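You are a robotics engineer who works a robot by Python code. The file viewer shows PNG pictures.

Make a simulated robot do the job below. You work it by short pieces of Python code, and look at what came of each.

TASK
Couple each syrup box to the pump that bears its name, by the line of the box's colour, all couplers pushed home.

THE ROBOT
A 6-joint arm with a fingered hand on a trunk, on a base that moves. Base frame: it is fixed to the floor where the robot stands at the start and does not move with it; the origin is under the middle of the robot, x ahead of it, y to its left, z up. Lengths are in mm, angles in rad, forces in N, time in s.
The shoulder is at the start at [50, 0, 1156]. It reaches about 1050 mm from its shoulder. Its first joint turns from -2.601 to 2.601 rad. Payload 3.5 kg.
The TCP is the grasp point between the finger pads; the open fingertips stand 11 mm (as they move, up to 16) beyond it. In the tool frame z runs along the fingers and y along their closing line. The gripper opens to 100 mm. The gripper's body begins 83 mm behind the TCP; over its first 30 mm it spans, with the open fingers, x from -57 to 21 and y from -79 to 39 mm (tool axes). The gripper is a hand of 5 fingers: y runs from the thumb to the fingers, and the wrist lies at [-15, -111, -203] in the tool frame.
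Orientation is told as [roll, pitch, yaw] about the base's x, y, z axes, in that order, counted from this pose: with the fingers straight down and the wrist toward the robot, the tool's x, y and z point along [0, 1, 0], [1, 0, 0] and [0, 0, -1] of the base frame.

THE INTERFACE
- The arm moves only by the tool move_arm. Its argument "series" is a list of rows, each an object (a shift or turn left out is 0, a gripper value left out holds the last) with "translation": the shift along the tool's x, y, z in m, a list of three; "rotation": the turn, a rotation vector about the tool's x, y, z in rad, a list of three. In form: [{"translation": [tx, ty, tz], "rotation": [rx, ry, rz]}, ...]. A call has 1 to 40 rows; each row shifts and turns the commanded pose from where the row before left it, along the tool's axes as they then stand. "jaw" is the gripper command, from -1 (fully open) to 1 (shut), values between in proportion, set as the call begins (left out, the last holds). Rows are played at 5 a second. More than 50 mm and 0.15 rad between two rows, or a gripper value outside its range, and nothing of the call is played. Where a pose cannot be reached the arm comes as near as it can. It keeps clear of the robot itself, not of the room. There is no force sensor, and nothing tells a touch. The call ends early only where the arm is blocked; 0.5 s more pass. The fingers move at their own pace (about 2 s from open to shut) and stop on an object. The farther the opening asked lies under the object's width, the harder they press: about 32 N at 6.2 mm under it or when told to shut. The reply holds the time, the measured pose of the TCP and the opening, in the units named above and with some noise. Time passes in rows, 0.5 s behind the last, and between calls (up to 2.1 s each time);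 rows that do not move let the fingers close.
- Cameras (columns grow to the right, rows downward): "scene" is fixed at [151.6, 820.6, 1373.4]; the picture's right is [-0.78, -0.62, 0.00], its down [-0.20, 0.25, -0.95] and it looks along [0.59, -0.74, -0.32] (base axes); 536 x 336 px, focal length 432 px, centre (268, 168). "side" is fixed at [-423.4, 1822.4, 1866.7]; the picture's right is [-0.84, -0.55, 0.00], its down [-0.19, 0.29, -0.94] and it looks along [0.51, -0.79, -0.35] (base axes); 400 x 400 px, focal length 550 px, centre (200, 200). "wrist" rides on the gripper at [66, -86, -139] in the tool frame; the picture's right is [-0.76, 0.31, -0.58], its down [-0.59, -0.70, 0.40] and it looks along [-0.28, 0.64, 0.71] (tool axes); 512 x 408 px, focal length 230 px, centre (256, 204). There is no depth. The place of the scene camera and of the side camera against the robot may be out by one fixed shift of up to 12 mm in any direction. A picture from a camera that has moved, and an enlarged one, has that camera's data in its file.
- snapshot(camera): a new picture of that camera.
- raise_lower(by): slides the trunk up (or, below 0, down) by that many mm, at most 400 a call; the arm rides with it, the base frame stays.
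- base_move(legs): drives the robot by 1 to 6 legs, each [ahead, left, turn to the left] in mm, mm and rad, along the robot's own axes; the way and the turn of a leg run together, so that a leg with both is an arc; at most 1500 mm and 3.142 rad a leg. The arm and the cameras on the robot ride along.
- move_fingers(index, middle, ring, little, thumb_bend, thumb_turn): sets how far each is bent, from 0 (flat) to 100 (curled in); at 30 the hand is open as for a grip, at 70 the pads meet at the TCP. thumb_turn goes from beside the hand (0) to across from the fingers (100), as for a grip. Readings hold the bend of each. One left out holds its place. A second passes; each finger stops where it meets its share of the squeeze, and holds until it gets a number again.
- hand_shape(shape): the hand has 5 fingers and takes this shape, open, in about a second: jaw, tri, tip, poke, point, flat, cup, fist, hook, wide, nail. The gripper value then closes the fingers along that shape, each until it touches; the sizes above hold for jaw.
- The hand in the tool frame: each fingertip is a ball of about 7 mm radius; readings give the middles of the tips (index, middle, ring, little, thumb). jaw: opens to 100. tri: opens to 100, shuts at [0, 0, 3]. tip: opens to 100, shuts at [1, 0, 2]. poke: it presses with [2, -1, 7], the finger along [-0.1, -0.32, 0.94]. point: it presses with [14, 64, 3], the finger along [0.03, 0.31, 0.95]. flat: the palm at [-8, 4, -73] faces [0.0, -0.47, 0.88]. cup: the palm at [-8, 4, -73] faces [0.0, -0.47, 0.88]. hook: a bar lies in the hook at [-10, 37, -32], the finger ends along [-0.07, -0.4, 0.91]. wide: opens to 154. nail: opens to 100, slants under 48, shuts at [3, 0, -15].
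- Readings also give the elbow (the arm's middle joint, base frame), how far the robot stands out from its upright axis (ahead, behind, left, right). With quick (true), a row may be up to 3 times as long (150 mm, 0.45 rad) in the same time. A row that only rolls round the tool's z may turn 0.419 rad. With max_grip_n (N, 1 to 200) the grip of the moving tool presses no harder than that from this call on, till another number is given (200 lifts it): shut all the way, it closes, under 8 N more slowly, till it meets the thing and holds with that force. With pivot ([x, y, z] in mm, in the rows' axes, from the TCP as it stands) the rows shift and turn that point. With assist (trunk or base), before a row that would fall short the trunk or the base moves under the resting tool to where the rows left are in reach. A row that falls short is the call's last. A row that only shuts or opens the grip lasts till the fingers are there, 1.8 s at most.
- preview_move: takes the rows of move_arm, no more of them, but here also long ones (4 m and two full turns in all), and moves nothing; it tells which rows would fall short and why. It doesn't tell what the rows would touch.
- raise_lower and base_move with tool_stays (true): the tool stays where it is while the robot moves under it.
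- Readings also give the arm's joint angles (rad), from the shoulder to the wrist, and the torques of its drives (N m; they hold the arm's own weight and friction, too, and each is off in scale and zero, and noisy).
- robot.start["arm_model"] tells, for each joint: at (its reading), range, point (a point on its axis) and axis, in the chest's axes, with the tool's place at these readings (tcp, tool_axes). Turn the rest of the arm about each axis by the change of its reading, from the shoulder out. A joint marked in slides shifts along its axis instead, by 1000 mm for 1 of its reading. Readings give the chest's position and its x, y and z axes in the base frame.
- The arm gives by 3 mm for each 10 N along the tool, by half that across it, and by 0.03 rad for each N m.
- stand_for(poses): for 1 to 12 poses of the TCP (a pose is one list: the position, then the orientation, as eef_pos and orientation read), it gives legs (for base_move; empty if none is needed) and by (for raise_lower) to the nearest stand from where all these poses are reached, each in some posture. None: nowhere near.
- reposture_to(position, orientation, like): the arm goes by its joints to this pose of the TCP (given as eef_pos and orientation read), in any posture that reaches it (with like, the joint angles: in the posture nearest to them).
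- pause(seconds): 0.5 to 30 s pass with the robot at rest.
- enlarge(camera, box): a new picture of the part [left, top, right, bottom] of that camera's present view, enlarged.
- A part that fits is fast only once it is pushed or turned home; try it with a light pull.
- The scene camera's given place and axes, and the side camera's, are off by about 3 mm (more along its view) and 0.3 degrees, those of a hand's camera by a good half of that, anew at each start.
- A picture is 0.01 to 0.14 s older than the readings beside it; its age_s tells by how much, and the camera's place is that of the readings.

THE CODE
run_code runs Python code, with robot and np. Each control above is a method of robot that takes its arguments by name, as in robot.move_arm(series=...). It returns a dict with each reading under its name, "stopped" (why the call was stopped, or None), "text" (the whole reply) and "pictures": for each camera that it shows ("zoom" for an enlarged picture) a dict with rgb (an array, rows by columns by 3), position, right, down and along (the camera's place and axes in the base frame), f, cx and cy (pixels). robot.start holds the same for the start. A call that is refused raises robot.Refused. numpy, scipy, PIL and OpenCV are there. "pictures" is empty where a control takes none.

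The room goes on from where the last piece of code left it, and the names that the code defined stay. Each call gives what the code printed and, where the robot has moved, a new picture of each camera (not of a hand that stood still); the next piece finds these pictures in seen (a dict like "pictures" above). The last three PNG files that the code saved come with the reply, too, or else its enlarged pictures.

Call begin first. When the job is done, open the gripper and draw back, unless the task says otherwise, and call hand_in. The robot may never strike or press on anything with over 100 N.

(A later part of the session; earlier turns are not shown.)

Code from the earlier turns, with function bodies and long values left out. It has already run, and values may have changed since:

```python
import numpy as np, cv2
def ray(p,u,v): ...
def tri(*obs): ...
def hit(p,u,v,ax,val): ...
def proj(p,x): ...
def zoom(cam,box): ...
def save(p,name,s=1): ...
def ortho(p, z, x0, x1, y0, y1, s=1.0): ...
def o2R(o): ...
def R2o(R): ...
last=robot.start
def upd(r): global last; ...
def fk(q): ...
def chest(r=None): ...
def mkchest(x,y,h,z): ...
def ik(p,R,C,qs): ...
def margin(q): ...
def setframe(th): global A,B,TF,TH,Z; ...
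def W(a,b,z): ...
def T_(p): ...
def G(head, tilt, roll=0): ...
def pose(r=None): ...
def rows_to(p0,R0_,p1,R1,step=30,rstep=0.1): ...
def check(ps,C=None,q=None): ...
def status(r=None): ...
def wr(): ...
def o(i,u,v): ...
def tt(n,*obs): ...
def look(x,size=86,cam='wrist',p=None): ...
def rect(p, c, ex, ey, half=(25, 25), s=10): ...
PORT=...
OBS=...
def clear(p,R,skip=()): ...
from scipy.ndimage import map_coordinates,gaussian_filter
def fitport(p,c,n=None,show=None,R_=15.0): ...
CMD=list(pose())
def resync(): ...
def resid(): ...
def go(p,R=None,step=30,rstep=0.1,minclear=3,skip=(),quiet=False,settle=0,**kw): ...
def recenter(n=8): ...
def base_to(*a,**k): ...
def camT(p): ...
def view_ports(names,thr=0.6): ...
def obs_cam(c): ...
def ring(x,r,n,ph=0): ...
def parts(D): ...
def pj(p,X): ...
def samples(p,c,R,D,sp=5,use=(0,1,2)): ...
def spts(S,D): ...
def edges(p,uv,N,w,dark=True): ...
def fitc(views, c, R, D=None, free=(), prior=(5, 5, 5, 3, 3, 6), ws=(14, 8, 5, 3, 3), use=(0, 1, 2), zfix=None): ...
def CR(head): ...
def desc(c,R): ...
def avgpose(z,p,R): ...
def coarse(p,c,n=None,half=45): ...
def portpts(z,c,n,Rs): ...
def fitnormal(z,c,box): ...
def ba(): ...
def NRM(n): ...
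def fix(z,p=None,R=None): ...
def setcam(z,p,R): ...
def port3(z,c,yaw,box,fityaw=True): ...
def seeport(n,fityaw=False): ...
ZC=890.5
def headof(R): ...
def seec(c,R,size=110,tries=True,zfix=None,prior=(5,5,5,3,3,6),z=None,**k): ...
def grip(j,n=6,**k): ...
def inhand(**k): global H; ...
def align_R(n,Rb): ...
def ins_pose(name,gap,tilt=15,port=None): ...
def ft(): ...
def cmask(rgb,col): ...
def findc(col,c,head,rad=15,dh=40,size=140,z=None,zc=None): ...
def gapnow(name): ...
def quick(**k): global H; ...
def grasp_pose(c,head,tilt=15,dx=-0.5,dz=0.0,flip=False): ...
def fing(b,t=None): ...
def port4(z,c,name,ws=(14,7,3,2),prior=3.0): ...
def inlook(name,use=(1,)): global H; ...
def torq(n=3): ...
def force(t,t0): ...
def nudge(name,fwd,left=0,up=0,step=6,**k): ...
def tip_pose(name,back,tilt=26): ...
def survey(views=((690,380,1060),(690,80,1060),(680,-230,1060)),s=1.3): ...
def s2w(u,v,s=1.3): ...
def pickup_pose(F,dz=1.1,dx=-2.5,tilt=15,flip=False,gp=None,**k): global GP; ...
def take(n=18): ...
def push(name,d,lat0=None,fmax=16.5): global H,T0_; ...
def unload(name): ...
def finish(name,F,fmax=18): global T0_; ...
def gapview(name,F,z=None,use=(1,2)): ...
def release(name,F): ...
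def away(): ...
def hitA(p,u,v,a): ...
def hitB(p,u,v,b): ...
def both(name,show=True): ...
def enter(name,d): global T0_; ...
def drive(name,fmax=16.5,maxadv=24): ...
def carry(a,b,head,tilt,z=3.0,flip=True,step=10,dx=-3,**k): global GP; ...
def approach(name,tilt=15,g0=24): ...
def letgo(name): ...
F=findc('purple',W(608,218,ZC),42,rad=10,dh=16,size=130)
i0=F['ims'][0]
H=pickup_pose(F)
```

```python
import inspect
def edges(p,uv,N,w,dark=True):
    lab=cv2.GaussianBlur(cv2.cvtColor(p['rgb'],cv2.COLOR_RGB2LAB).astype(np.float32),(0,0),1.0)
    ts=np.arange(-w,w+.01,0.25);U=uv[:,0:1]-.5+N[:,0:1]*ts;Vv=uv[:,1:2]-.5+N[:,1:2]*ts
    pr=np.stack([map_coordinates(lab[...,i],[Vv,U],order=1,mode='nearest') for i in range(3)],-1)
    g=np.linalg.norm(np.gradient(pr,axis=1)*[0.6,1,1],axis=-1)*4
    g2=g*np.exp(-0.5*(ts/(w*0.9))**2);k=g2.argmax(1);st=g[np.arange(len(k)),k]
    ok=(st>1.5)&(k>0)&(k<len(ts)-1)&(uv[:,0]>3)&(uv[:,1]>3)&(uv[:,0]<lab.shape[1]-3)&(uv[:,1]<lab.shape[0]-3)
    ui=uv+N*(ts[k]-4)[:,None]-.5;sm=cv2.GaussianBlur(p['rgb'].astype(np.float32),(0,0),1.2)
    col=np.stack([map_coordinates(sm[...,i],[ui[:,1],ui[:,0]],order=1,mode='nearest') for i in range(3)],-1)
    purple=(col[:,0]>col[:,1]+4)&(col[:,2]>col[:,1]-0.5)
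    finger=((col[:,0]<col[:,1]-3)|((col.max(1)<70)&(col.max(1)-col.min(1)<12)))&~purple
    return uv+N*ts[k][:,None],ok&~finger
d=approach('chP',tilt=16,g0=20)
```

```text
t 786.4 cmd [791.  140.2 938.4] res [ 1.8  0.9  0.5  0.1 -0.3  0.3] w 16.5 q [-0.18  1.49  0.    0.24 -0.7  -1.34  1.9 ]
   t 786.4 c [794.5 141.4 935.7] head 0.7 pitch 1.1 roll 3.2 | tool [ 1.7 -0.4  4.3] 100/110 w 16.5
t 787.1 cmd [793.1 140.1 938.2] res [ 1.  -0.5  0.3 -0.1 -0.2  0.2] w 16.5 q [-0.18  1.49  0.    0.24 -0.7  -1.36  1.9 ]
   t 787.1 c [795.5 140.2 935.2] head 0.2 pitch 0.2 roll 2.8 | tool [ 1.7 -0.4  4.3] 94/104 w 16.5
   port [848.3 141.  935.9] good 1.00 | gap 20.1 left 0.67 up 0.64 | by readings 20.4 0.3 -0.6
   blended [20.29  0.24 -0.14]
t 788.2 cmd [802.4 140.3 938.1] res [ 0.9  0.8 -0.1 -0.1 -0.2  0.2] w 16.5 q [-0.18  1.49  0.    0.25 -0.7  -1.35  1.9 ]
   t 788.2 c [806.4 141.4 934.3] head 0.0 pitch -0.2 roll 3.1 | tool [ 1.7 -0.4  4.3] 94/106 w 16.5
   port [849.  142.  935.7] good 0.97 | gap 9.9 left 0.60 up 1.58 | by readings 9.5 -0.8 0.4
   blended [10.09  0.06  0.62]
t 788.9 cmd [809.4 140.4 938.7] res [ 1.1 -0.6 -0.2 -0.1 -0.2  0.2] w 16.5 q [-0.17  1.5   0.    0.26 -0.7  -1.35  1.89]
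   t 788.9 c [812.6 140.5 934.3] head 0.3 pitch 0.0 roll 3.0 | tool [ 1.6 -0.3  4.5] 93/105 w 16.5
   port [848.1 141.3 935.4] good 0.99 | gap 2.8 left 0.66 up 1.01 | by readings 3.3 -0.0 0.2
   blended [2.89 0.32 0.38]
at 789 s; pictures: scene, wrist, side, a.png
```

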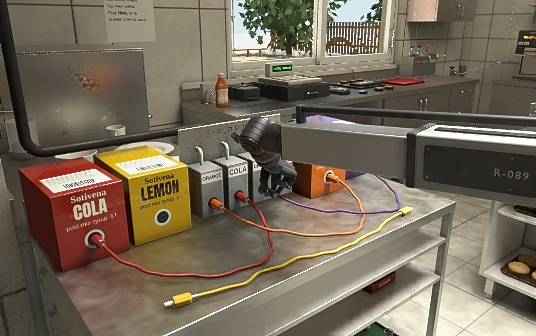

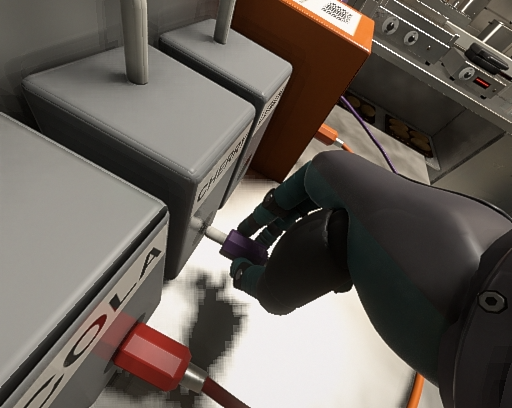

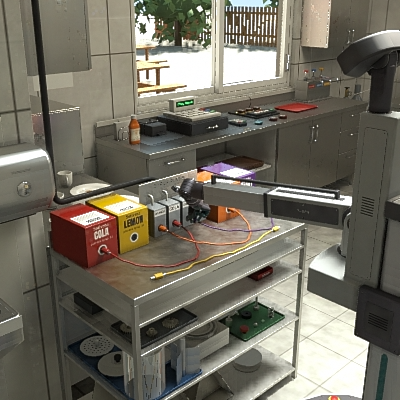

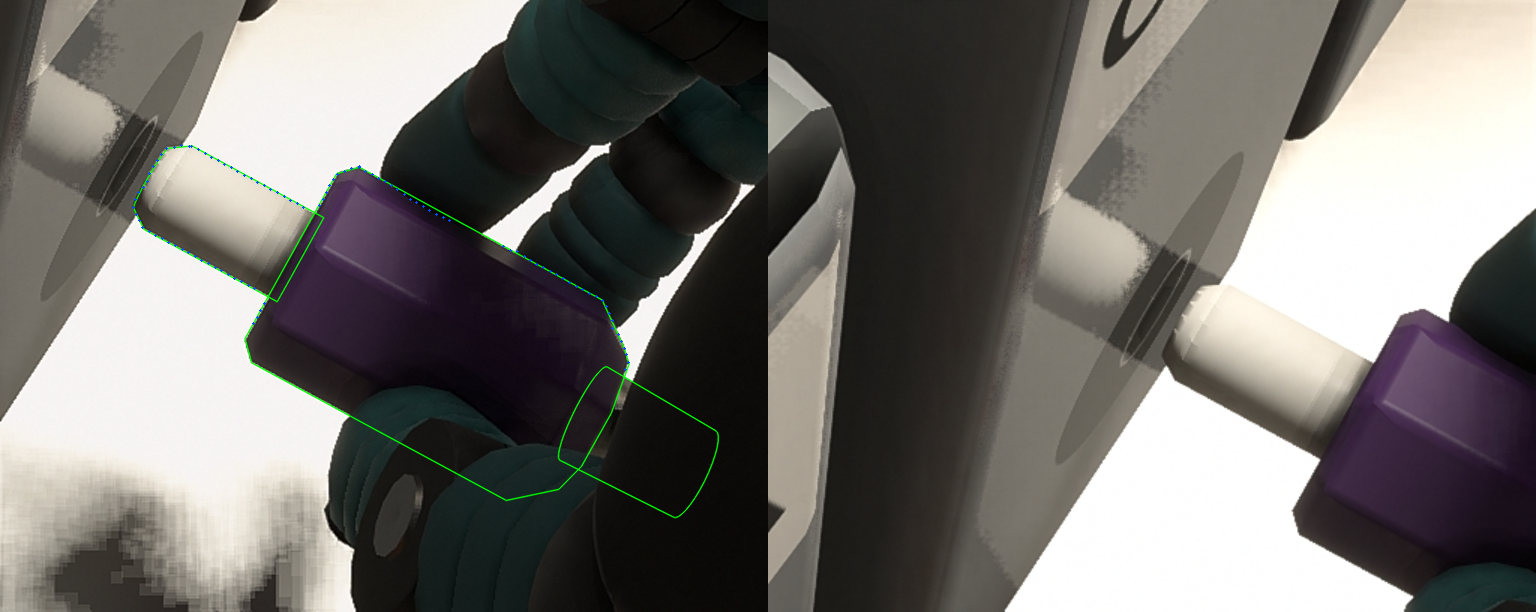

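```python
f,depth=enter('chP',d)
if depth>2.0 and f[0]<4.5:
    drive('chP',fmax=18,maxadv=24);F=letgo('chP')
```

```text
t 790.9 c [820.9 140.2 935.9] head 0.7 pitch -0.6 roll 2.7 | tool [ 1.4 -0.5  4.3] 40/48 | shoulder gap 10.7 left 0.4 up -1.3 tq [0.01, 17.77, 1.07, 0.73, -0.34, 0.18, 0.13]
   F [ 1.9 -0.4 -0.3] depth 5.0 slip [-0.2 -0.2 -0.2]
   adv 3 F [ 5.4  1.  -0.3]
   t 792.6 c [821.2 141.3 935.8] head 0.7 pitch -0.5 roll 2.4 | tool [ 1.  -0.6  4. ] 40/47 | shoulder gap 10.4 left -0.6 up -1.2 tq [-1.13, 18.55, 1.29, 4.68, -0.39, 0.97, 0.14]
   adv 6 F [4.3 0.9 0.1]
   t 793.8 c [824.8 140.6 936.1] head 0.8 pitch -0.6 roll 1.8 | tool [ 0.9 -0.4  4.3] 40/53 | shoulder gap 6.8 left 0.1 up -1.4 tq [-0.39, 18.39, 0.81, 3.02, -0.43, 0.79, 0.14]
   adv 9 F [7.3 1.  0.1]
   t 795.0 c [824.9 140.3 935.9] head 1.3 pitch -0.9 roll 2.1 | tool [ 0.5 -0.5  4.2] 47/55 | shoulder gap 6.7 left 0.4 up -1.3 tq [-0.97, 19.13, 0.94, 6.57, -0.42, 1.44, 0.25]
   adv 12 F [10.8  2.1 -0.1]
   t 796.2 c [827.1 140.7 935.9] head 0.9 pitch -1.2 roll 1.2 | tool [-0.1 -0.1  4.5] 41/51 | shoulder gap 4.5 left -0.0 up -1.3 tq [-1.61, 20.52, 1.12, 10.27, -0.31, 2.15, 0.41]
   adv 14 F [13.   1.7 -0.4]
   t 797.2 c [828.1 138.9 935.5] head 1.1 pitch -1.5 roll 1.5 | tool [-0.8  0.2  4.8] 40/47 | shoulder gap 3.5 left 1.7 up -0.9 tq [-2.19, 20.13, 0.66, 12.77, -0.54, 2.55, 0.33]
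   adv 16 F [11.   1.4 -1.5]
   t 798.2 c [830.9 139.7 933.3] head 0.1 pitch -1.7 roll 1.5 | tool [-0.8  0.6  5.3] 45/54 | shoulder gap 0.7 left 1.0 up 1.3 tq [-1.49, 18.95, 0.67, 10.05, -0.33, 2.06, 0.22]
   adv 18 F [12.   1.4 -1.1]
   t 799.2 c [830.8 139.4 933.9] head 0.5 pitch -1.2 roll 1.7 | tool [-0.9  0.4  5.1] 46/63 | shoulder gap 0.8 left 1.2 up 0.7 tq [-1.73, 19.54, 0.77, 11.91, -0.4, 2.3, 0.4]
   adv 20 F [15.7  2.2 -1.4]
   t 800.2 c [831.3 140.5 934.5] head 0.4 pitch -1.0 roll 2.8 | tool [-2.   0.3  4.5] 41/61 | shoulder gap 0.3 left 0.1 up 0.2 tq [-2.63, 20.55, 1.14, 15.51, -0.36, 3.06, 0.32]
   adv 22 F [18.1  1.2 -1. ]
   t 801.2 c [831.  140.8 934.3] head 0.4 pitch -1.4 roll 3.7 | tool [-2.8  0.2  4.3] 36/44 | shoulder gap 0.6 left -0.2 up 0.3 tq [-1.57, 21.27, 0.69, 17.55, -0.78, 3.48, 0.52]
   unloaded [ 0.8  2.3 -2. ]
   pull [-5.5  1.2 -1.1]
      tips [5.7, 24.7, 3.4] [-10.5, 25.2, 4.0] [-3.1, -25.3, 3.0] [56.0, 56.0, 100.0, 100.0, 56.0, 100.0] 35.5
       c [830.3 141.4 934.9] head -0.7 pitch 1.6 roll 5.4 tool [ 5.9 -0.5 36.2] 110/119 | GAP 0.19 (good 0.67; readings 1.3) port [847.5 141.  935.2]
       c [830.4 141.5 935. ] head -0.5 pitch 2.1 roll 5.8 tool [ 5.9 -0.6 36. ] 111/118 | GAP 0.18 (good 0.67; readings 1.2) port [847.5 141.  935.2]
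at 811 s; pictures: scene, wrist, side, a.png
```

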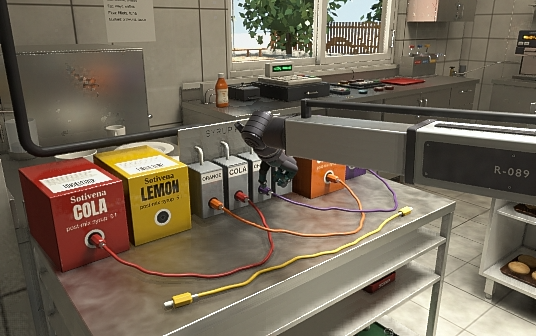

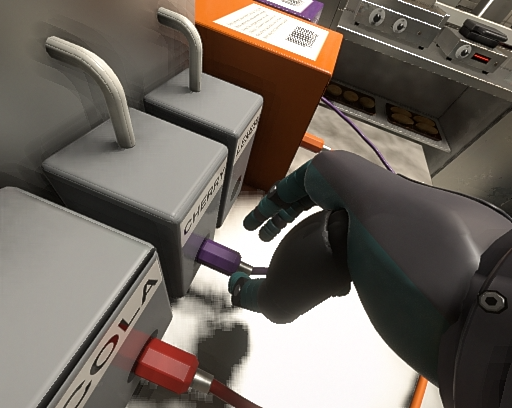

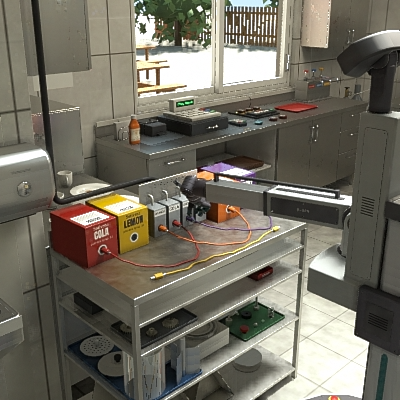

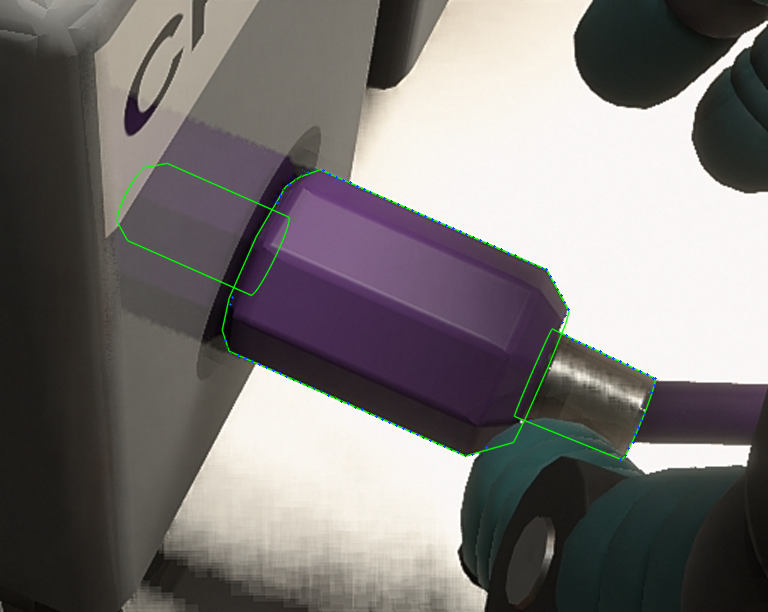

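```python
go(CMD[0]+Z*40-A*60,step=20,quiet=True);grip(0.33,3)
go(W(670,300,1020),G(70,10),quiet=True)
base_to(15,190)
go(W(610,500,950),G(85,12),settle=2)
F=findc('yellow',s2w(255,420),83,rad=10,dh=16,size=130);i0=F['ims'][0];save(i0,'a.png')
assert F['n']>0.75*F['N'] and F['n']>70
H=pickup_pose(F);save(np.hstack([i0,H['ims'][0]]),'a.png');ft()
p,R=W(838,441,939),G(0,15);print(check([(p,R)],q=np.array([-.4,1.4,0,.2,-.7,-1.5,2.2])))
```

```text
grip 33.3 [[9.9, 23.9, 4.2], [-8.1, 23.7, 4.3]] [-0.2, -25.0, 3.9] [56.0, 57.0, 94.0, 95.0, 57.0, 100.0] res [ 0.9  2.5  1.1  0.1 -0.   0.2]
base [ 16.531 193.401   0.   ] -0.229 None
t 817.4 abz [ 731.3  373.1 1020.7] w 33.3 q [-0.3   1.63  0.    0.09 -0.3  -1.03  0.79] stopped None
t 820.4 cmd [610. 500. 950.] res [-0.1 -0.7 -1.5 -0.  -0.2  0. ] w 33.3 q [-0.54  1.49  0.    0.02 -0.29 -0.87  0.82]
   found c [585.6 533.  890.4] head 78.6 pitch 0.2 roll -0.5 | tool [ 18.9 -27.7  64.2] fit 0.25 135/140
   cpl c [584.9 533.7 891.4] head 78.7 pitch 0.1 roll -0.6 | tool [-1.6 -1.3 22.7] fit 0.25 126/137
   off [-0.7  1.1  0.1]
t 824.6 cmd [584.7 530.6 898. ] res [ 1.2  1.1 -1.5  0.2  0.1  0.4] w 33.3 q [-0.64  1.38  0.    0.02 -0.43 -0.8   1.13]
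   cpl c [586.2 533.6 890.5] head 78.5 pitch -0.2 roll -0.2 | tool [ 0.5 -0.   7.4] fit 0.26 133/154
   correction [ 0.2 -1.1 -2.5]
t 825.3 cmd [584.8 529.5 895.4] res [ 2.4 -0.8  0.7  0.1  0.1  0.4] w 33.3 q [-0.63  1.38  0.    0.02 -0.43 -0.8   1.13]
   cpl c [585.9 532.7 890.7] head 78.5 pitch -0.2 roll -0.0 | tool [ 2.6 -1.2  5.8] fit 0.25 153/160
   want [ 2.1 -0.4  5.2]
      tips [9.9, 23.9, 4.2] [-8.1, 23.7, 4.3] [-0.2, -25.0, 3.9] [57.0, 57.0, 94.0, 96.0, 57.0, 100.0] 33.3
(np.float64(0.05754384537520019), array([[-0.471,  1.505,  0.   ,  0.312, -0.681, -1.609,  2.141]]))
at 825 s; pictures: scene, wrist, side, a.png
```

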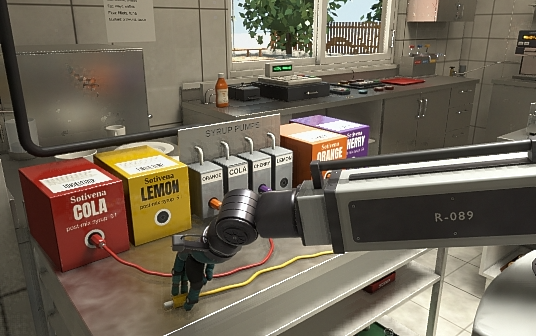

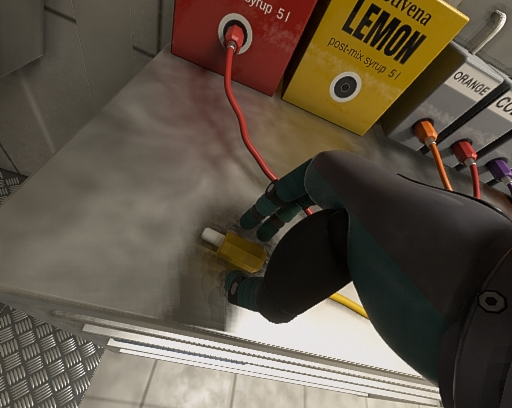

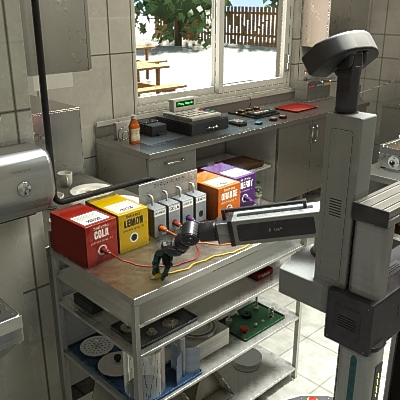

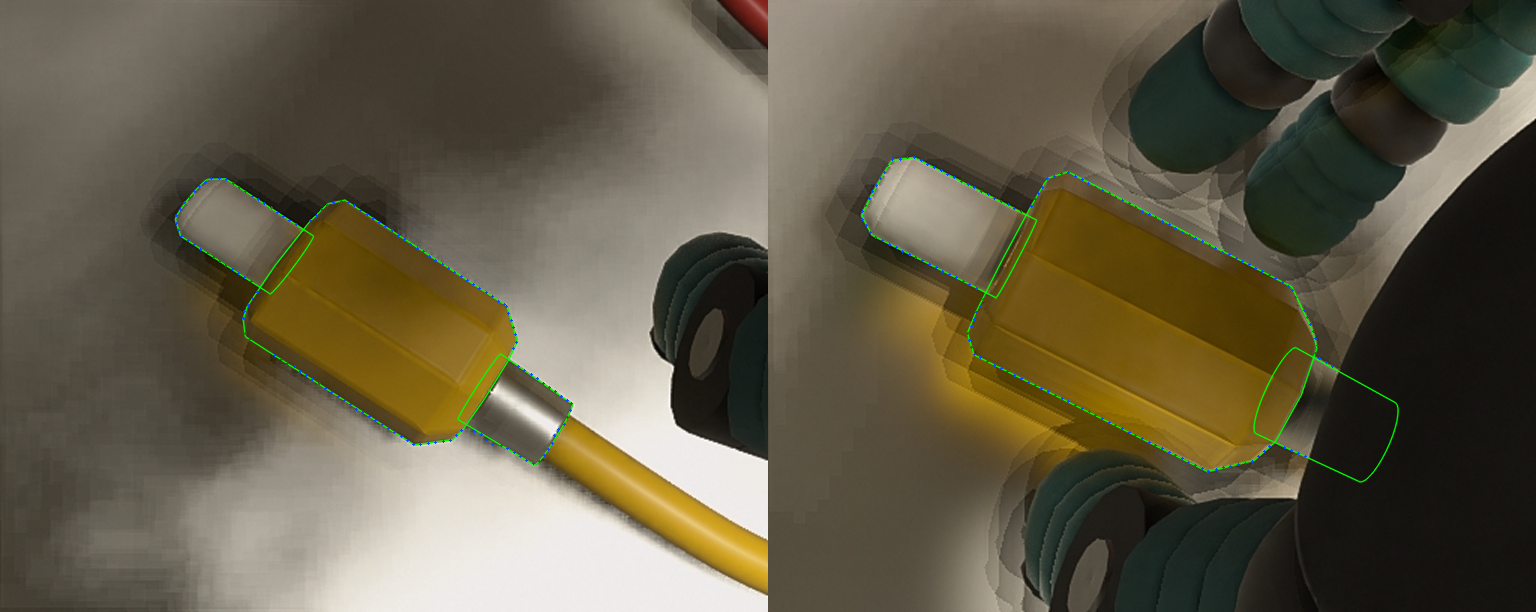

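```python
go(CMD[0]+W(-0.7,0.4,-0.3),quiet=True)
take()
go(CMD[0]+Z*12,step=6,settle=1);quick()
go(W(630,520,975),G(65,15),step=12,settle=1);quick()
go(W(715,500,985),G(42,15),step=12,settle=1);quick()
go(W(785,485,965),G(18,15),step=12,settle=1);quick()
go(W(800,468,940),G(6,15),step=10,settle=1);quick();ft()
d=approach('lemB',tilt=16,g0=20)
```

```text
grip 14.4 [[8.9, 14.3, 3.3], [-9.7, 14.7, 2.8]] [-1.2, -15.4, 2.7] [64.0, 64.0, 100.0, 100.0, 65.0, 100.0] res [ 2.  -0.7 -0.8  0.2  0.1  0.4]
      tips [8.9, 14.3, 3.3] [-9.7, 14.7, 2.8] [0.6, -14.8, 1.8] [64.0, 64.0, 100.0, 100.0, 65.0, 100.0] 15.8
   t 829.0 c [584.7 533.2 891.4] head 80.6 pitch -1.7 roll 1.7 | tool [ 2.4 -1.1  4. ] 122/133 w 15.8
t 829.8 cmd [584.1 529.9 907.1] res [ 1.9 -0.3 -0.3  0.1  0.1  0.4] w 15.8 q [-0.63  1.4   0.    0.02 -0.42 -0.82  1.12]
   t 829.8 c [584.8 533.1 903. ] head 80.6 pitch -1.7 roll 2.5 | tool [ 2.4 -0.9  4.3] 109/134 w 15.8
t 831.6 cmd [630. 520. 975.] res [ 2.4 -0.8  0.1  0.1 -0.1  0.2] w 15.8 q [-0.62  1.54  0.    0.06 -0.5  -1.04  1.29]
   t 831.6 c [632.1 522.8 970.6] head 66.6 pitch -2.1 roll 2.4 | tool [ 2.3 -0.7  4.6] 124/135 w 15.8
t 833.8 cmd [715. 500. 985.] res [1.2 0.8 0.5 0.1 0.  0.2] w 15.7 q [-0.58  1.56  0.    0.15 -0.63 -1.26  1.61]
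   t 833.8 c [716.8 503.7 981.8] head 43.7 pitch -1.8 roll 2.7 | tool [ 2.3 -0.7  4.6] 123/136 w 15.7
t 835.5 cmd [785. 485. 965.] res [ 1.1  0.4  0.1 -0.2  0.   0.5] w 15.7 q [-0.55  1.53  0.    0.25 -0.69 -1.48  1.93]
   t 835.5 c [788.4 487.2 960.9] head 20.1 pitch -2.1 roll 2.7 | tool [ 2.3 -0.7  4.5] 126/144 w 15.7
t 836.7 cmd [800. 468. 940.] res [-0.6  0.1 -0.2 -0.1 -0.   0.2] w 15.7 q [-0.52  1.5   0.    0.28 -0.69 -1.57  2.1 ]
   t 836.7 c [802.2 469.8 935.8] head 7.7 pitch -2.4 roll 2.7 | tool [ 2.3 -0.7  4.7] 124/140 w 15.7
      tips [8.9, 14.3, 3.3] [-9.7, 14.7, 2.8] [-0.5, -14.9, 2.4] [64.0, 64.0, 100.0, 100.0, 65.0, 100.0] 15.7
t 837.9 cmd [790.7 440.  939.4] res [ 1.5  1.3 -0.6  0.1 -0.   0.3] w 15.7 q [-0.5   1.5   0.    0.27 -0.69 -1.61  2.21]
   t 837.9 c [794.8 441.7 935.3] head 0.1 pitch -0.2 roll 2.6 | tool [ 2.2 -0.6  4.8] 124/139 w 15.7
t 838.6 cmd [792.7 440.  939.5] res [ 2.3  0.  -0.6 -0.   0.3  0.2] w 15.7 q [-0.5   1.5   0.    0.27 -0.69 -1.61  2.21]
   t 838.6 c [797.4 440.8 935.2] head 0.2 pitch -0.2 roll 2.6 | tool [ 2.2 -0.6  4.7] 124/140 w 15.7
   port [849.6 440.8 936.2] good 0.95 | gap 19.5 left -0.08 up 1.16 | by readings 18.9 -0.4 0.6
   blended [19.56 -0.18  0.98]
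t 839.8 cmd [801.3 439.9 940.5] res [ 1.4  0.8 -1.1 -0.   0.3  0.2] w 15.7 q [-0.5   1.5   0.    0.28 -0.7  -1.61  2.21]
   t 839.8 c [806.1 441.1 935.2] head 0.3 pitch -0.2 roll 2.8 | tool [ 2.2 -0.7  4.7] 124/138 w 15.7
   port [850.1 441.2 935.7] good 0.93 | gap 11.3 left -0.11 up 0.54 | by readings 10.2 -0.7 0.5
   blended [11.35 -0.14  0.48]
t 840.7 cmd [809.6 439.7 941. ] res [ 1.   2.  -1.6 -0.   0.3  0.2] w 15.7 q [-0.49  1.5   0.    0.29 -0.7  -1.6   2.2 ]
   t 840.7 c [813.6 442.3 935.7] head 0.6 pitch 0.4 roll 2.5 | tool [ 2.2 -0.7  4.8] 122/135 w 15.7
   port [849.2 442.3 935.7] good 0.88 | gap 2.9 left -0.36 up -0.25 | by readings 2.7 -2.1 -0.3
   blended [ 2.96 -0.52 -0.55]
at 841 s; pictures: scene, wrist, side, a.png
```

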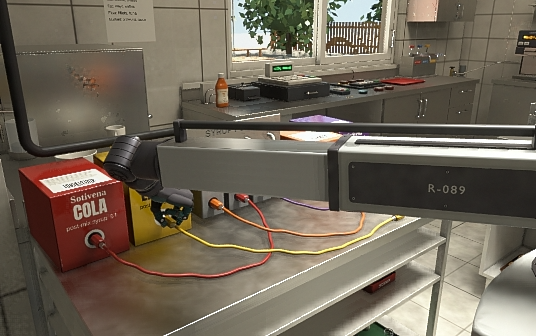

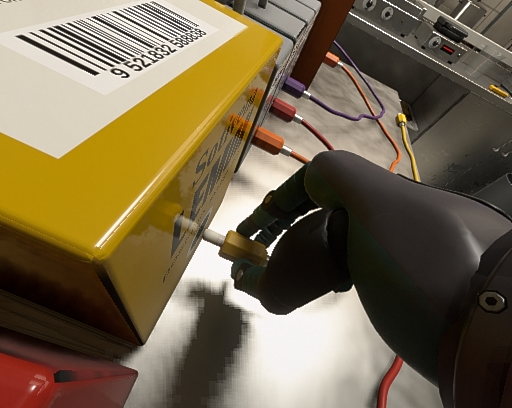

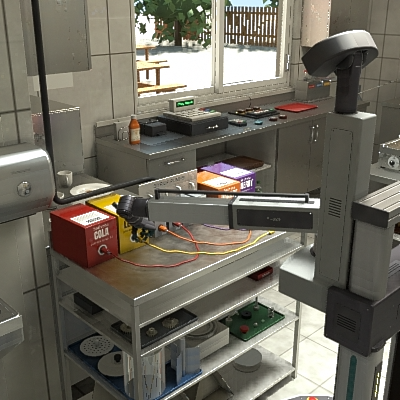

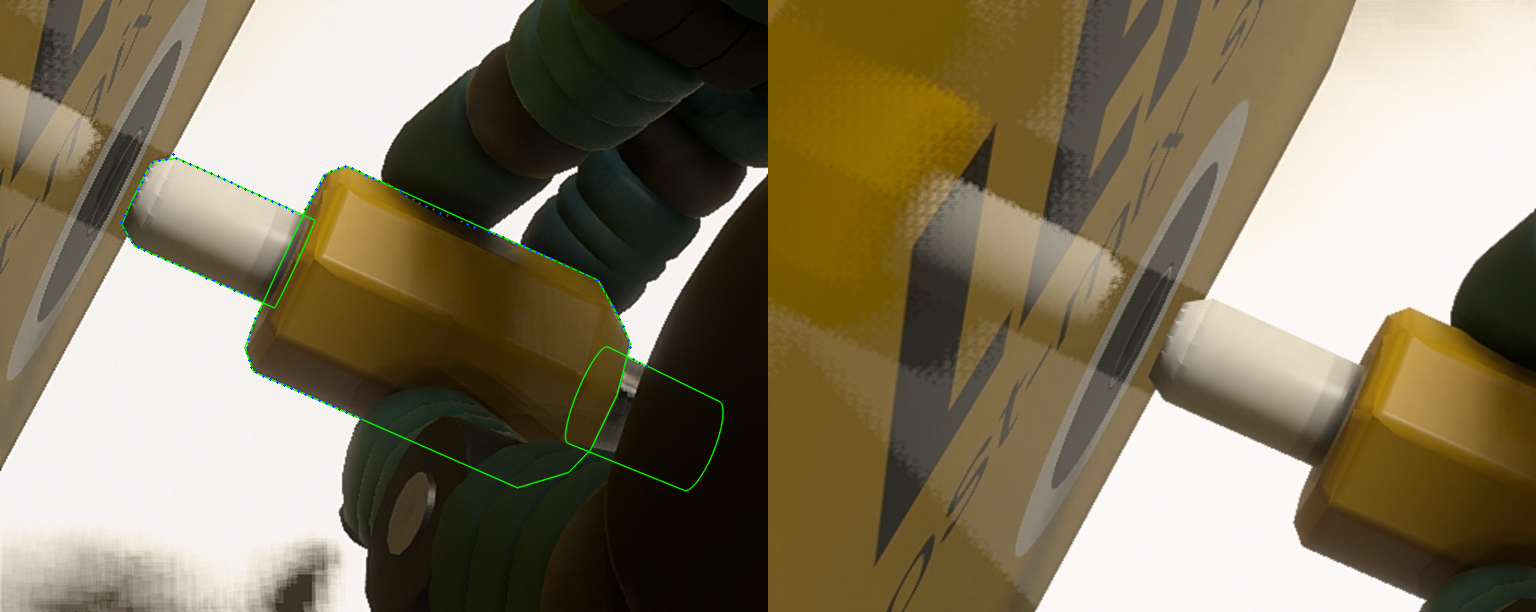

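```python
PORT['lemB']=W(849.5,440.9,935.6)
f,depth=enter('lemB',d)
if depth>2.0 and f[0]<4.5:
    drive('lemB',fmax=17.5,maxadv=24);F=letgo('lemB')
```

```text
t 842.8 c [821.9 440.  934.9] head 1.0 pitch -0.4 roll 2.5 | tool [ 1.8 -0.6  4.9] 69/79 | shoulder gap 10.6 left 0.9 up 0.7 tq [-0.38, 18.23, 1.03, 0.73, -0.47, 0.05, 0.1]
   F [1.9 1.1 0.6] depth 5.1 slip [-0.4  0.1  0.1]
   adv 3 F [4.  2.2 1.4]
   t 844.3 c [822.1 440.5 935.9] head 0.9 pitch -1.7 roll 2.6 | tool [ 1.4 -0.6  4.9] 68/77 | shoulder gap 10.4 left 0.4 up -0.3 tq [-1.27, 18.99, 0.81, 3.71, -0.66, 0.59, 0.16]
   adv 6 F [3.8 2.  0.6]
   t 845.5 c [825.6 440.2 935. ] head -0.3 pitch -1.7 roll 2.8 | tool [ 1.6 -0.5  4.9] 67/78 | shoulder gap 6.9 left 0.7 up 0.6 tq [-0.97, 18.85, 1.04, 3.65, -0.53, 0.56, 0.1]
   adv 9 F [7.  2.8 0.9]
   t 846.7 c [827.9 440.6 935.6] head -0.5 pitch -1.9 roll 3.0 | tool [ 1.2 -0.5  4.7] 68/77 | shoulder gap 4.6 left 0.3 up -0.0 tq [-0.84, 19.87, 1.19, 6.81, -0.78, 1.24, 0.18]
   adv 12 F [9.5 3.1 0.5]
   t 848.1 c [827.4 440.1 934. ] head -0.6 pitch -2.5 roll 2.5 | tool [ 0.8 -0.4  4.7] 66/78 | shoulder gap 5.1 left 0.8 up 1.6 tq [0.11, 19.76, 0.57, 8.93, -0.86, 1.76, 0.27]
   adv 14 F [13.2  1.  -0.5]
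   t 849.1 c [829.6 439.6 935.6] head 0.8 pitch -2.0 roll 2.5 | tool [-0.1 -0.4  4.7] 71/82 | shoulder gap 2.9 left 1.3 up 0.0 tq [2.8, 20.02, 1.41, 11.39, -1.37, 2.22, 0.34]
   adv 16 F [14.9  1.7 -0.4]
   t 850.1 c [830.5 440.2 934.4] head 0.3 pitch -2.8 roll 2.4 | tool [ 0.9 -0.4  5. ] 48/64 | shoulder gap 2.0 left 0.7 up 1.2 tq [2.23, 19.83, 0.96, 14.1, -1.41, 2.5, 0.41]
   adv 18 F [12.5  1.2 -0.5]
   t 851.1 c [830.3 440.  934.5] head -0.1 pitch -3.1 roll 2.1 | tool [-2.6 -0.   4.3] 40/60 | shoulder gap 2.2 left 0.9 up 1.1 tq [2.4, 20.17, 0.8, 10.57, -1.23, 2.05, 0.32]
   adv 20 F [13.   1.7 -2.3]
   t 852.1 c [832.2 439.6 934.1] head -0.6 pitch -3.0 roll 1.9 | tool [-1.9  0.4  5. ] 27/30 | shoulder gap 0.3 left 1.3 up 1.5 tq [2.3, 18.59, 0.75, 12.45, -1.01, 2.22, 0.3]
   adv 22 F [16.2  1.4 -1.1]
   t 853.1 c [832.7 438.5 933.9] head -0.6 pitch -2.8 roll 2.7 | tool [-1.7  1.5  5.3] 14/19 | shoulder gap -0.2 left 2.4 up 1.7 tq [3.07, 19.97, 0.63, 14.99, -1.51, 2.66, 0.32]
   adv 24 F [19.4  1.7 -2.9]
   t 854.1 c [835.3 437.2 934.9] head 0.5 pitch -3.2 roll 2.3 | tool [-0.6  2.4  4.4] 5/14 | shoulder gap -2.8 left 3.7 up 0.7 tq [3.42, 20.04, 1.24, 18.13, -1.61, 3.37, 0.51]
   unloaded [-1.7  1.4 -2.6]
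   pull [-6.3  0.8 -1.6]
      tips [6.1, 23.5, 3.5] [-11.8, 24.9, 4.2] [-2.7, -25.5, 2.4] [56.0, 56.0, 100.0, 100.0, 55.0, 100.0] 36.1
       c [831.2 441.  934.8] head -0.5 pitch 1.9 roll 4.3 tool [ 6.   0.6 37.2] 121/135 | GAP 0.29 (good 0.65; readings 1.3) port [848.5 440.9 935.9]
       c [831.2 441.  934.9] head -0.3 pitch 2.5 roll 5.1 tool [ 6.   0.6 37.1] 121/135 | GAP 0.29 (good 0.65; readings 1.3) port [848.5 440.9 935.9]
at 864 s; pictures: scene, wrist, side, a.png
```

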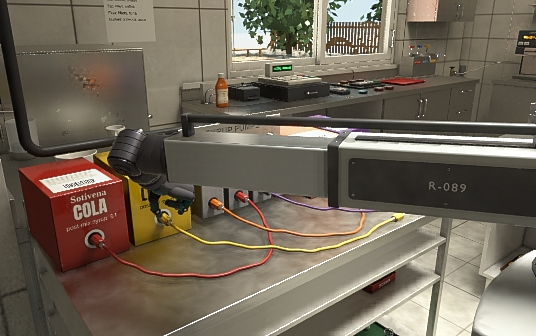

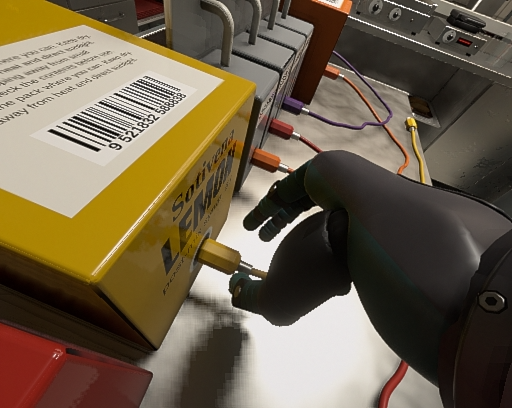

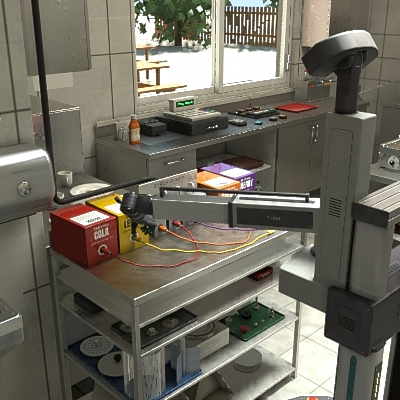

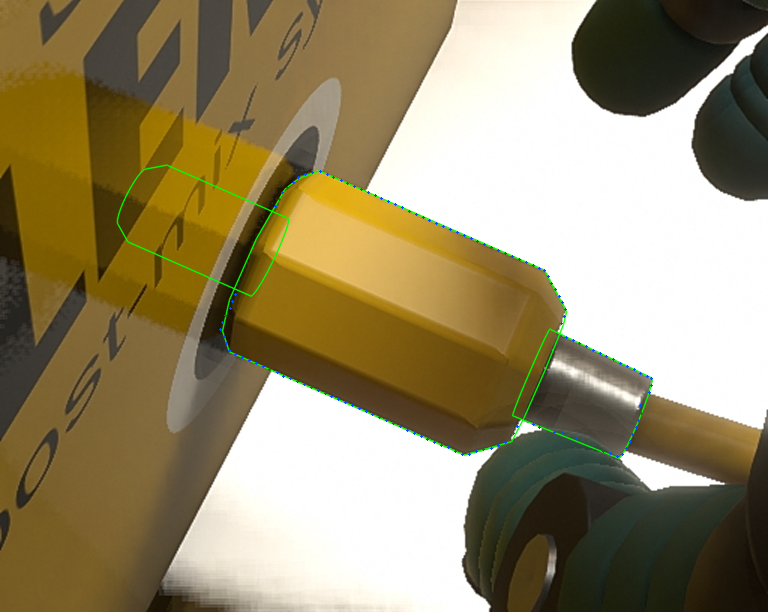

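```python
print(T_(CMD[0]), headof(CMD[1]))
go(CMD[0]+Z*40-A*60,step=20); grip(0.33,3)
print(T_(CMD[0]))
import inspect
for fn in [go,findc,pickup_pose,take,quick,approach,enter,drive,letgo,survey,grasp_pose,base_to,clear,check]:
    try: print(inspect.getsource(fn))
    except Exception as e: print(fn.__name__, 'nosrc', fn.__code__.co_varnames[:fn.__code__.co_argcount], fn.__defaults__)
```

```text
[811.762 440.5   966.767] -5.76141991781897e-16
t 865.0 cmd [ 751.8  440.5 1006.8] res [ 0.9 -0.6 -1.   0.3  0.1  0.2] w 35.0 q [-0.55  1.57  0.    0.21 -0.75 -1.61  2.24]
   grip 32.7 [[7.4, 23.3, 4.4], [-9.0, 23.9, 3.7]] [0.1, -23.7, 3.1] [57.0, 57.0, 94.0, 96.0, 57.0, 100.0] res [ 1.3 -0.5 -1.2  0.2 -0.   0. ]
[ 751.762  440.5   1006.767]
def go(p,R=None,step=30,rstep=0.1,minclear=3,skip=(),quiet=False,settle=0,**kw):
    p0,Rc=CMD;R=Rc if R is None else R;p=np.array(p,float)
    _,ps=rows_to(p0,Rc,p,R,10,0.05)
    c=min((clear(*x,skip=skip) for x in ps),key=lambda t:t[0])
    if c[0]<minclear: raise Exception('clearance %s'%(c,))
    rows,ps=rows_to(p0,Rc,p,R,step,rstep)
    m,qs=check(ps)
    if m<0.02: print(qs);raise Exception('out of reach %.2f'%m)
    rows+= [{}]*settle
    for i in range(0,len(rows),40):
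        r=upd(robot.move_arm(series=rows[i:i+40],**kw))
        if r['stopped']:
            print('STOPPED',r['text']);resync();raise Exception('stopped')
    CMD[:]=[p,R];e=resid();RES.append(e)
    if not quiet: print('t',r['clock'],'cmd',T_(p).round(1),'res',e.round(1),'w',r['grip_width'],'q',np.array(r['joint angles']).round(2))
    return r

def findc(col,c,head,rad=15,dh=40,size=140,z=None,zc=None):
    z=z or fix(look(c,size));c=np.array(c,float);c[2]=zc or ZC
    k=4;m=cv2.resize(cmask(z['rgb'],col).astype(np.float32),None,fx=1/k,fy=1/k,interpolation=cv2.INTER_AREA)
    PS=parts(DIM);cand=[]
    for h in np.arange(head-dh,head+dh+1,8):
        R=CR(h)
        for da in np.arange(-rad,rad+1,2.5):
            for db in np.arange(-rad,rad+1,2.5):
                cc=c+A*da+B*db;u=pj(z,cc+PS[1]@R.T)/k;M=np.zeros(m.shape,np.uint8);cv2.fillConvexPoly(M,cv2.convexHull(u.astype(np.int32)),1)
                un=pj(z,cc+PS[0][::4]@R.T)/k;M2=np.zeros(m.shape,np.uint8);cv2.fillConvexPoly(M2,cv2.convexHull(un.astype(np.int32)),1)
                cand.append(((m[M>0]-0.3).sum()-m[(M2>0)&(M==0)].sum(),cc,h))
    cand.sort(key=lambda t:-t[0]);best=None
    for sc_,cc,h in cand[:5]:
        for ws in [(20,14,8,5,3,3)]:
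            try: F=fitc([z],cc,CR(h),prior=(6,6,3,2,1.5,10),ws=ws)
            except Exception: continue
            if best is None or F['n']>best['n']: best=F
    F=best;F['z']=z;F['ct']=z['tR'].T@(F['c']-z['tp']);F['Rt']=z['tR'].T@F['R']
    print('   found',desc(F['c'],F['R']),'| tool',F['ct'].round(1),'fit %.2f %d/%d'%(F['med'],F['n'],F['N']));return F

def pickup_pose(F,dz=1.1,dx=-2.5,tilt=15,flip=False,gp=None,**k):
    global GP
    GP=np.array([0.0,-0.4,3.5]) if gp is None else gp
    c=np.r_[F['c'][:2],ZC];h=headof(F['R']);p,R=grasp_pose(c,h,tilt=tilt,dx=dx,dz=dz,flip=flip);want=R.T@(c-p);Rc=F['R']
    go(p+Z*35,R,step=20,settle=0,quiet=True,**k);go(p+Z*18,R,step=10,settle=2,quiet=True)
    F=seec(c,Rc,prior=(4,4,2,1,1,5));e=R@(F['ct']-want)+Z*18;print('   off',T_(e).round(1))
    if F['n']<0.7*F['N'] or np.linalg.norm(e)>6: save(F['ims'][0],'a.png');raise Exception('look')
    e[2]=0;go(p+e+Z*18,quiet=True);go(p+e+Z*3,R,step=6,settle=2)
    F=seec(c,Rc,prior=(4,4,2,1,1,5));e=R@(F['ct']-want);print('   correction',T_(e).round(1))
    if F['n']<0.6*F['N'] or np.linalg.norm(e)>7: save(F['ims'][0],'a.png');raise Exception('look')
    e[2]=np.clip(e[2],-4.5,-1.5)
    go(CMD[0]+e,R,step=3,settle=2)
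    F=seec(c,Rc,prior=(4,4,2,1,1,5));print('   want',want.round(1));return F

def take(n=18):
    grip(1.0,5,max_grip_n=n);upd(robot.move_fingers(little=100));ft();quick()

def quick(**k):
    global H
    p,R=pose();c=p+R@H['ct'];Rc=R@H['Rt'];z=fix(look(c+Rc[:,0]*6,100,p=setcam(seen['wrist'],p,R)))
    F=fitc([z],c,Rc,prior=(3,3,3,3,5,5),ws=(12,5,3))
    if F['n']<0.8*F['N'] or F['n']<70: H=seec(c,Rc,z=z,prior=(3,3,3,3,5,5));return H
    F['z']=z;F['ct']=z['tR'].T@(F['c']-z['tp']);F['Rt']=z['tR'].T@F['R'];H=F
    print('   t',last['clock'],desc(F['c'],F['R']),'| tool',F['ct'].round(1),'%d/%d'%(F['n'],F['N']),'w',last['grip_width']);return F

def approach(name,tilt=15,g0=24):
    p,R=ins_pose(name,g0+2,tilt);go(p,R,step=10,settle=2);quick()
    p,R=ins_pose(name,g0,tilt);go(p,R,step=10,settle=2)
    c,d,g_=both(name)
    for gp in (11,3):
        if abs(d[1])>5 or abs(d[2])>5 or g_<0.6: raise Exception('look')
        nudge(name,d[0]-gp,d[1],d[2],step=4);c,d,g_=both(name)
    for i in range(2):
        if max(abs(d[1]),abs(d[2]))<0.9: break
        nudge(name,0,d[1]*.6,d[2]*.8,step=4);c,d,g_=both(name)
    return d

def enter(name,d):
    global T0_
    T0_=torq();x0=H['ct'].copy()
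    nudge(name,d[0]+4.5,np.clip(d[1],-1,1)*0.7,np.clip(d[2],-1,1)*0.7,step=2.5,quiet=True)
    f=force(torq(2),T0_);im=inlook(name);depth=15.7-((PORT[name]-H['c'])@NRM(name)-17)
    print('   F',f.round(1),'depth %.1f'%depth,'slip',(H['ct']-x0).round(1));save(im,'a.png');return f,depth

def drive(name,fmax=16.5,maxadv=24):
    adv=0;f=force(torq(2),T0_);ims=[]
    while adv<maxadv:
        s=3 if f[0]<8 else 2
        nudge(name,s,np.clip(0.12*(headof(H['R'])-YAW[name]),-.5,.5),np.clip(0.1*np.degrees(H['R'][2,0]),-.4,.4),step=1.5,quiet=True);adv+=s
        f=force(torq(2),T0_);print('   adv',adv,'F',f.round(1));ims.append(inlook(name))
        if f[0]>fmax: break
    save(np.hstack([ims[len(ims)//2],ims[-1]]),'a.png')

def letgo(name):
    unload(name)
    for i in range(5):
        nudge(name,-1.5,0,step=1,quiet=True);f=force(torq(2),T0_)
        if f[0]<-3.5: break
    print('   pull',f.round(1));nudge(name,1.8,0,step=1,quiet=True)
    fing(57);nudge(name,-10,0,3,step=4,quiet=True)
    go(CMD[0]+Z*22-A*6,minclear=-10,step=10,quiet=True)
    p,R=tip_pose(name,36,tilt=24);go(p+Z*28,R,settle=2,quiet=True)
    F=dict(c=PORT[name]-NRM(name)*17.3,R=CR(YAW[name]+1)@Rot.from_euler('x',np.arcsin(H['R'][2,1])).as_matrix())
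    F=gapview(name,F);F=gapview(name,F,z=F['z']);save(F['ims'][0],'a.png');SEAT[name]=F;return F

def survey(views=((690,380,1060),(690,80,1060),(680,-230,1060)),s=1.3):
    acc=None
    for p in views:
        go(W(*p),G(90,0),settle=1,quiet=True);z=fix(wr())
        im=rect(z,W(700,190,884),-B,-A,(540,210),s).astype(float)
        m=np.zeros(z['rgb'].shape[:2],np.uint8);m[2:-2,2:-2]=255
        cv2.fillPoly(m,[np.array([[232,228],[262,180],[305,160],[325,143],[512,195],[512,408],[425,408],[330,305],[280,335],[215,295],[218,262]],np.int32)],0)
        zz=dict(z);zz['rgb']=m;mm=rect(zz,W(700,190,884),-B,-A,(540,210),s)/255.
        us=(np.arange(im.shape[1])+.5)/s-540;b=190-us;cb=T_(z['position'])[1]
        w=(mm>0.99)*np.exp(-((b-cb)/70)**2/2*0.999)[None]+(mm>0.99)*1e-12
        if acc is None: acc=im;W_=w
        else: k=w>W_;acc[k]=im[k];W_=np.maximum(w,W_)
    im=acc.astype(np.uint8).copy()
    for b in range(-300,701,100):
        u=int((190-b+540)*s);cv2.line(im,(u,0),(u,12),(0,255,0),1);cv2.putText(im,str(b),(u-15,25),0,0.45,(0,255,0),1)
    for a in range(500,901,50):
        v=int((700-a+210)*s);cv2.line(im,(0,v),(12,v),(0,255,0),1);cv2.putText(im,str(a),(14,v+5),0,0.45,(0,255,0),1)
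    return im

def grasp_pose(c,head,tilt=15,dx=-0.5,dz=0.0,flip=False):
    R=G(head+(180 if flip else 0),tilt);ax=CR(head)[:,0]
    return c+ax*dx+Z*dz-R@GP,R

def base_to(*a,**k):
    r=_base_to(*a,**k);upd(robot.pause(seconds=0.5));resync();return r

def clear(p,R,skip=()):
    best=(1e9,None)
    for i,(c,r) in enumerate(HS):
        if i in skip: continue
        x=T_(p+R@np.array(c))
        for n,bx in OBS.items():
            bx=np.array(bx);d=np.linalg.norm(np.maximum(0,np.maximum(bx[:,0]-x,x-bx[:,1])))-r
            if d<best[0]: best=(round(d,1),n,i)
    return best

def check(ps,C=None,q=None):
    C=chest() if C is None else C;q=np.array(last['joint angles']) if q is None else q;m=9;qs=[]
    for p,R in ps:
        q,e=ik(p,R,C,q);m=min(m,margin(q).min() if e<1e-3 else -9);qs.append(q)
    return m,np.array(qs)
at 866 s; pictures: scene, wrist, side
```

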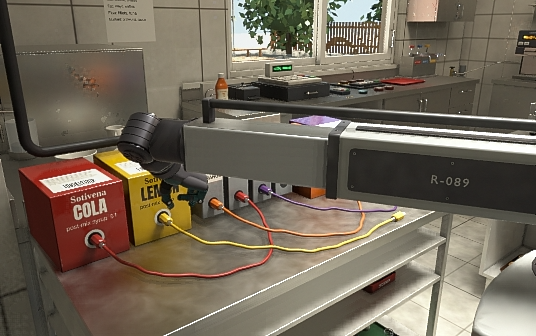

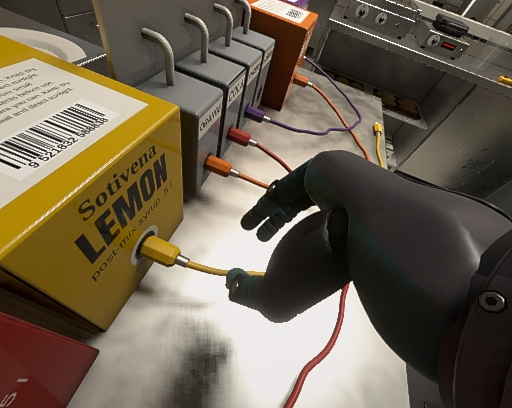

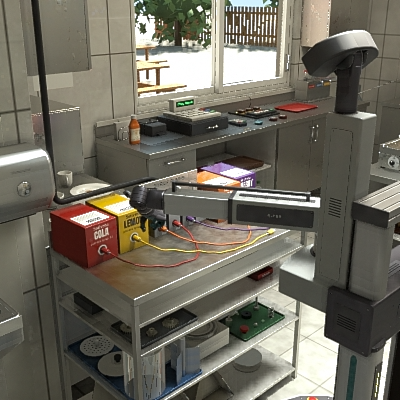

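```python
print(T_(hit(seen['scene'],399,216,2,ZC)))
go(W(690,380,1050),G(45,5),quiet=True)
im=survey(views=((690,330,1060),(660,60,1060),(650,-150,1060)));save(im,'s.png')
print(T_(CMD[0]),last['joint angles'])
```

```text
[557.427 -83.492 890.5  ]
[ 650. -150. 1060.] [0.644, 1.702, 0.0, 0.119, 0.407, -1.192, -0.698]
at 875 s; pictures: scene, wrist, side, s.png
```

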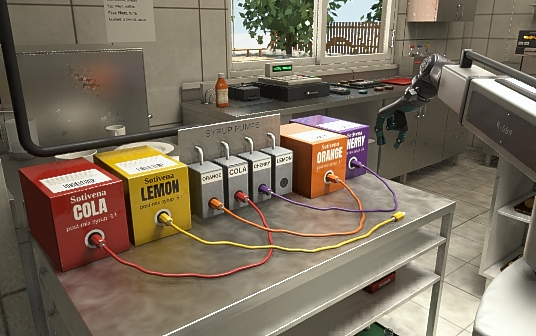

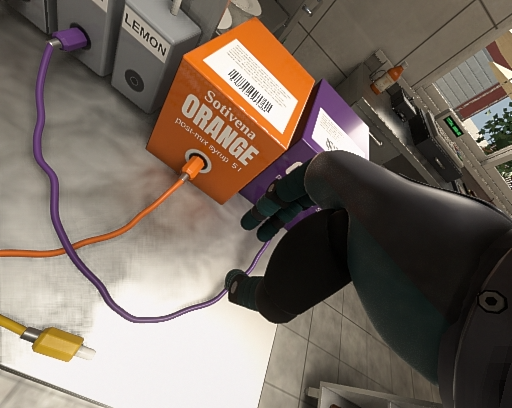

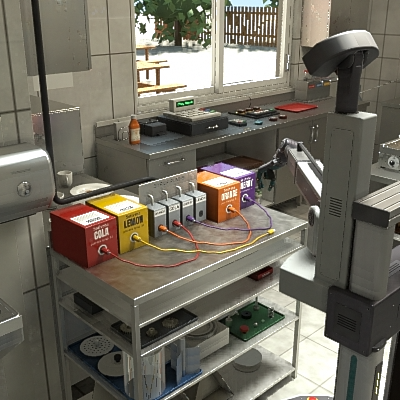

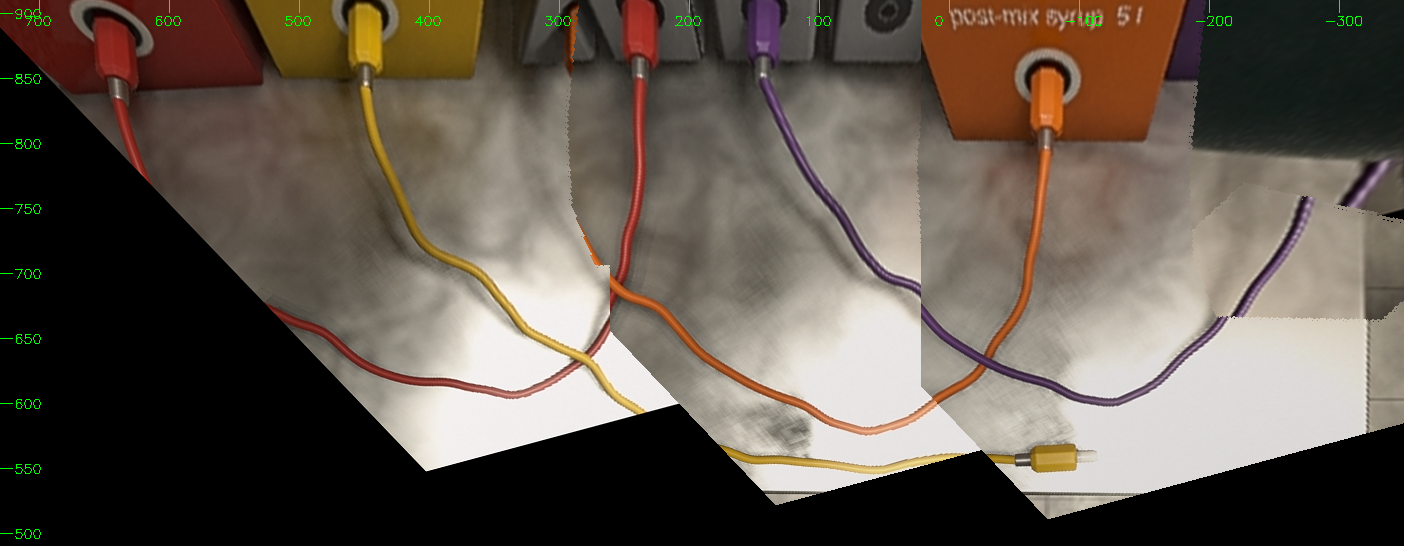

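```python
print(OBS); print(chest()); print({k:v for k,v in last.items() if k not in('pictures','text')})
```

```text
{'colaB': ((836, 1060), (527, 680), (880, 1052)), 'lemB': ((848, 1060), (365, 517), (880, 1052)), 'orB': ((799, 1020), (-152, 0), (880, 1052)), 'chB': ((846, 1060), (-315, -164), (880, 1052)), 'pumps': ((848, 935), (28, 333), (880, 1029)), 'pipes': ((890, 935), (52, 308), (880, 1072)), 'panel': ((928, 945), (10, 355), (880, 1125))}
[[   0.974    0.225   -0.001   58.8  ]
 [  -0.225    0.974    0.     181.3  ]
 [   0.001    0.       1.    1184.3  ]
 [   0.       0.       0.       1.   ]]
{'stopped': None, 'clock': 875.4, 'eef_pos': [601.3, -292.3, 1059.1], 'orientation': [0.007, -0.002, -0.224], 'grip_width': 33.0, 'shape': 'tri', 'bend': [57.0, 57.0, 94.0, 96.0, 57.0, 100.0], 'fingertips': [[7.4, 23.3, 4.4], [-9.2, 22.7, 4.1], [-23.1, -17.0, -40.8], [-33.7, -16.4, -48.6], [0.1, -23.7, 3.1]], 'joint angles': [0.644, 1.702, 0.0, 0.119, 0.407, -1.192, -0.698], 'joint torques': [-1.08, 14.19, 0.59, 5.02, 0.95, 0.33, 0.12], 'elbow': [426.5, -207.9, 1248.3], "joints allow a turn about the tool's z of": [2.443, -0.524], 'trunk travel left (down, up)': [-679.0, 31.0], 'robot x, y, heading': [59.7, 184.4, -0.229], 'stands out': [692.0, 335.0, 318.0, 409.0], 'chest position': [58.8, 181.3, 1184.3], 'chest axes': [[0.9743, -0.2253, 0.0008], [0.2253, 0.9743, 0.0001], [-0.0008, 0.0001, 1.0]]}
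at 875 s; pictures: none, as the robot has not moved
```

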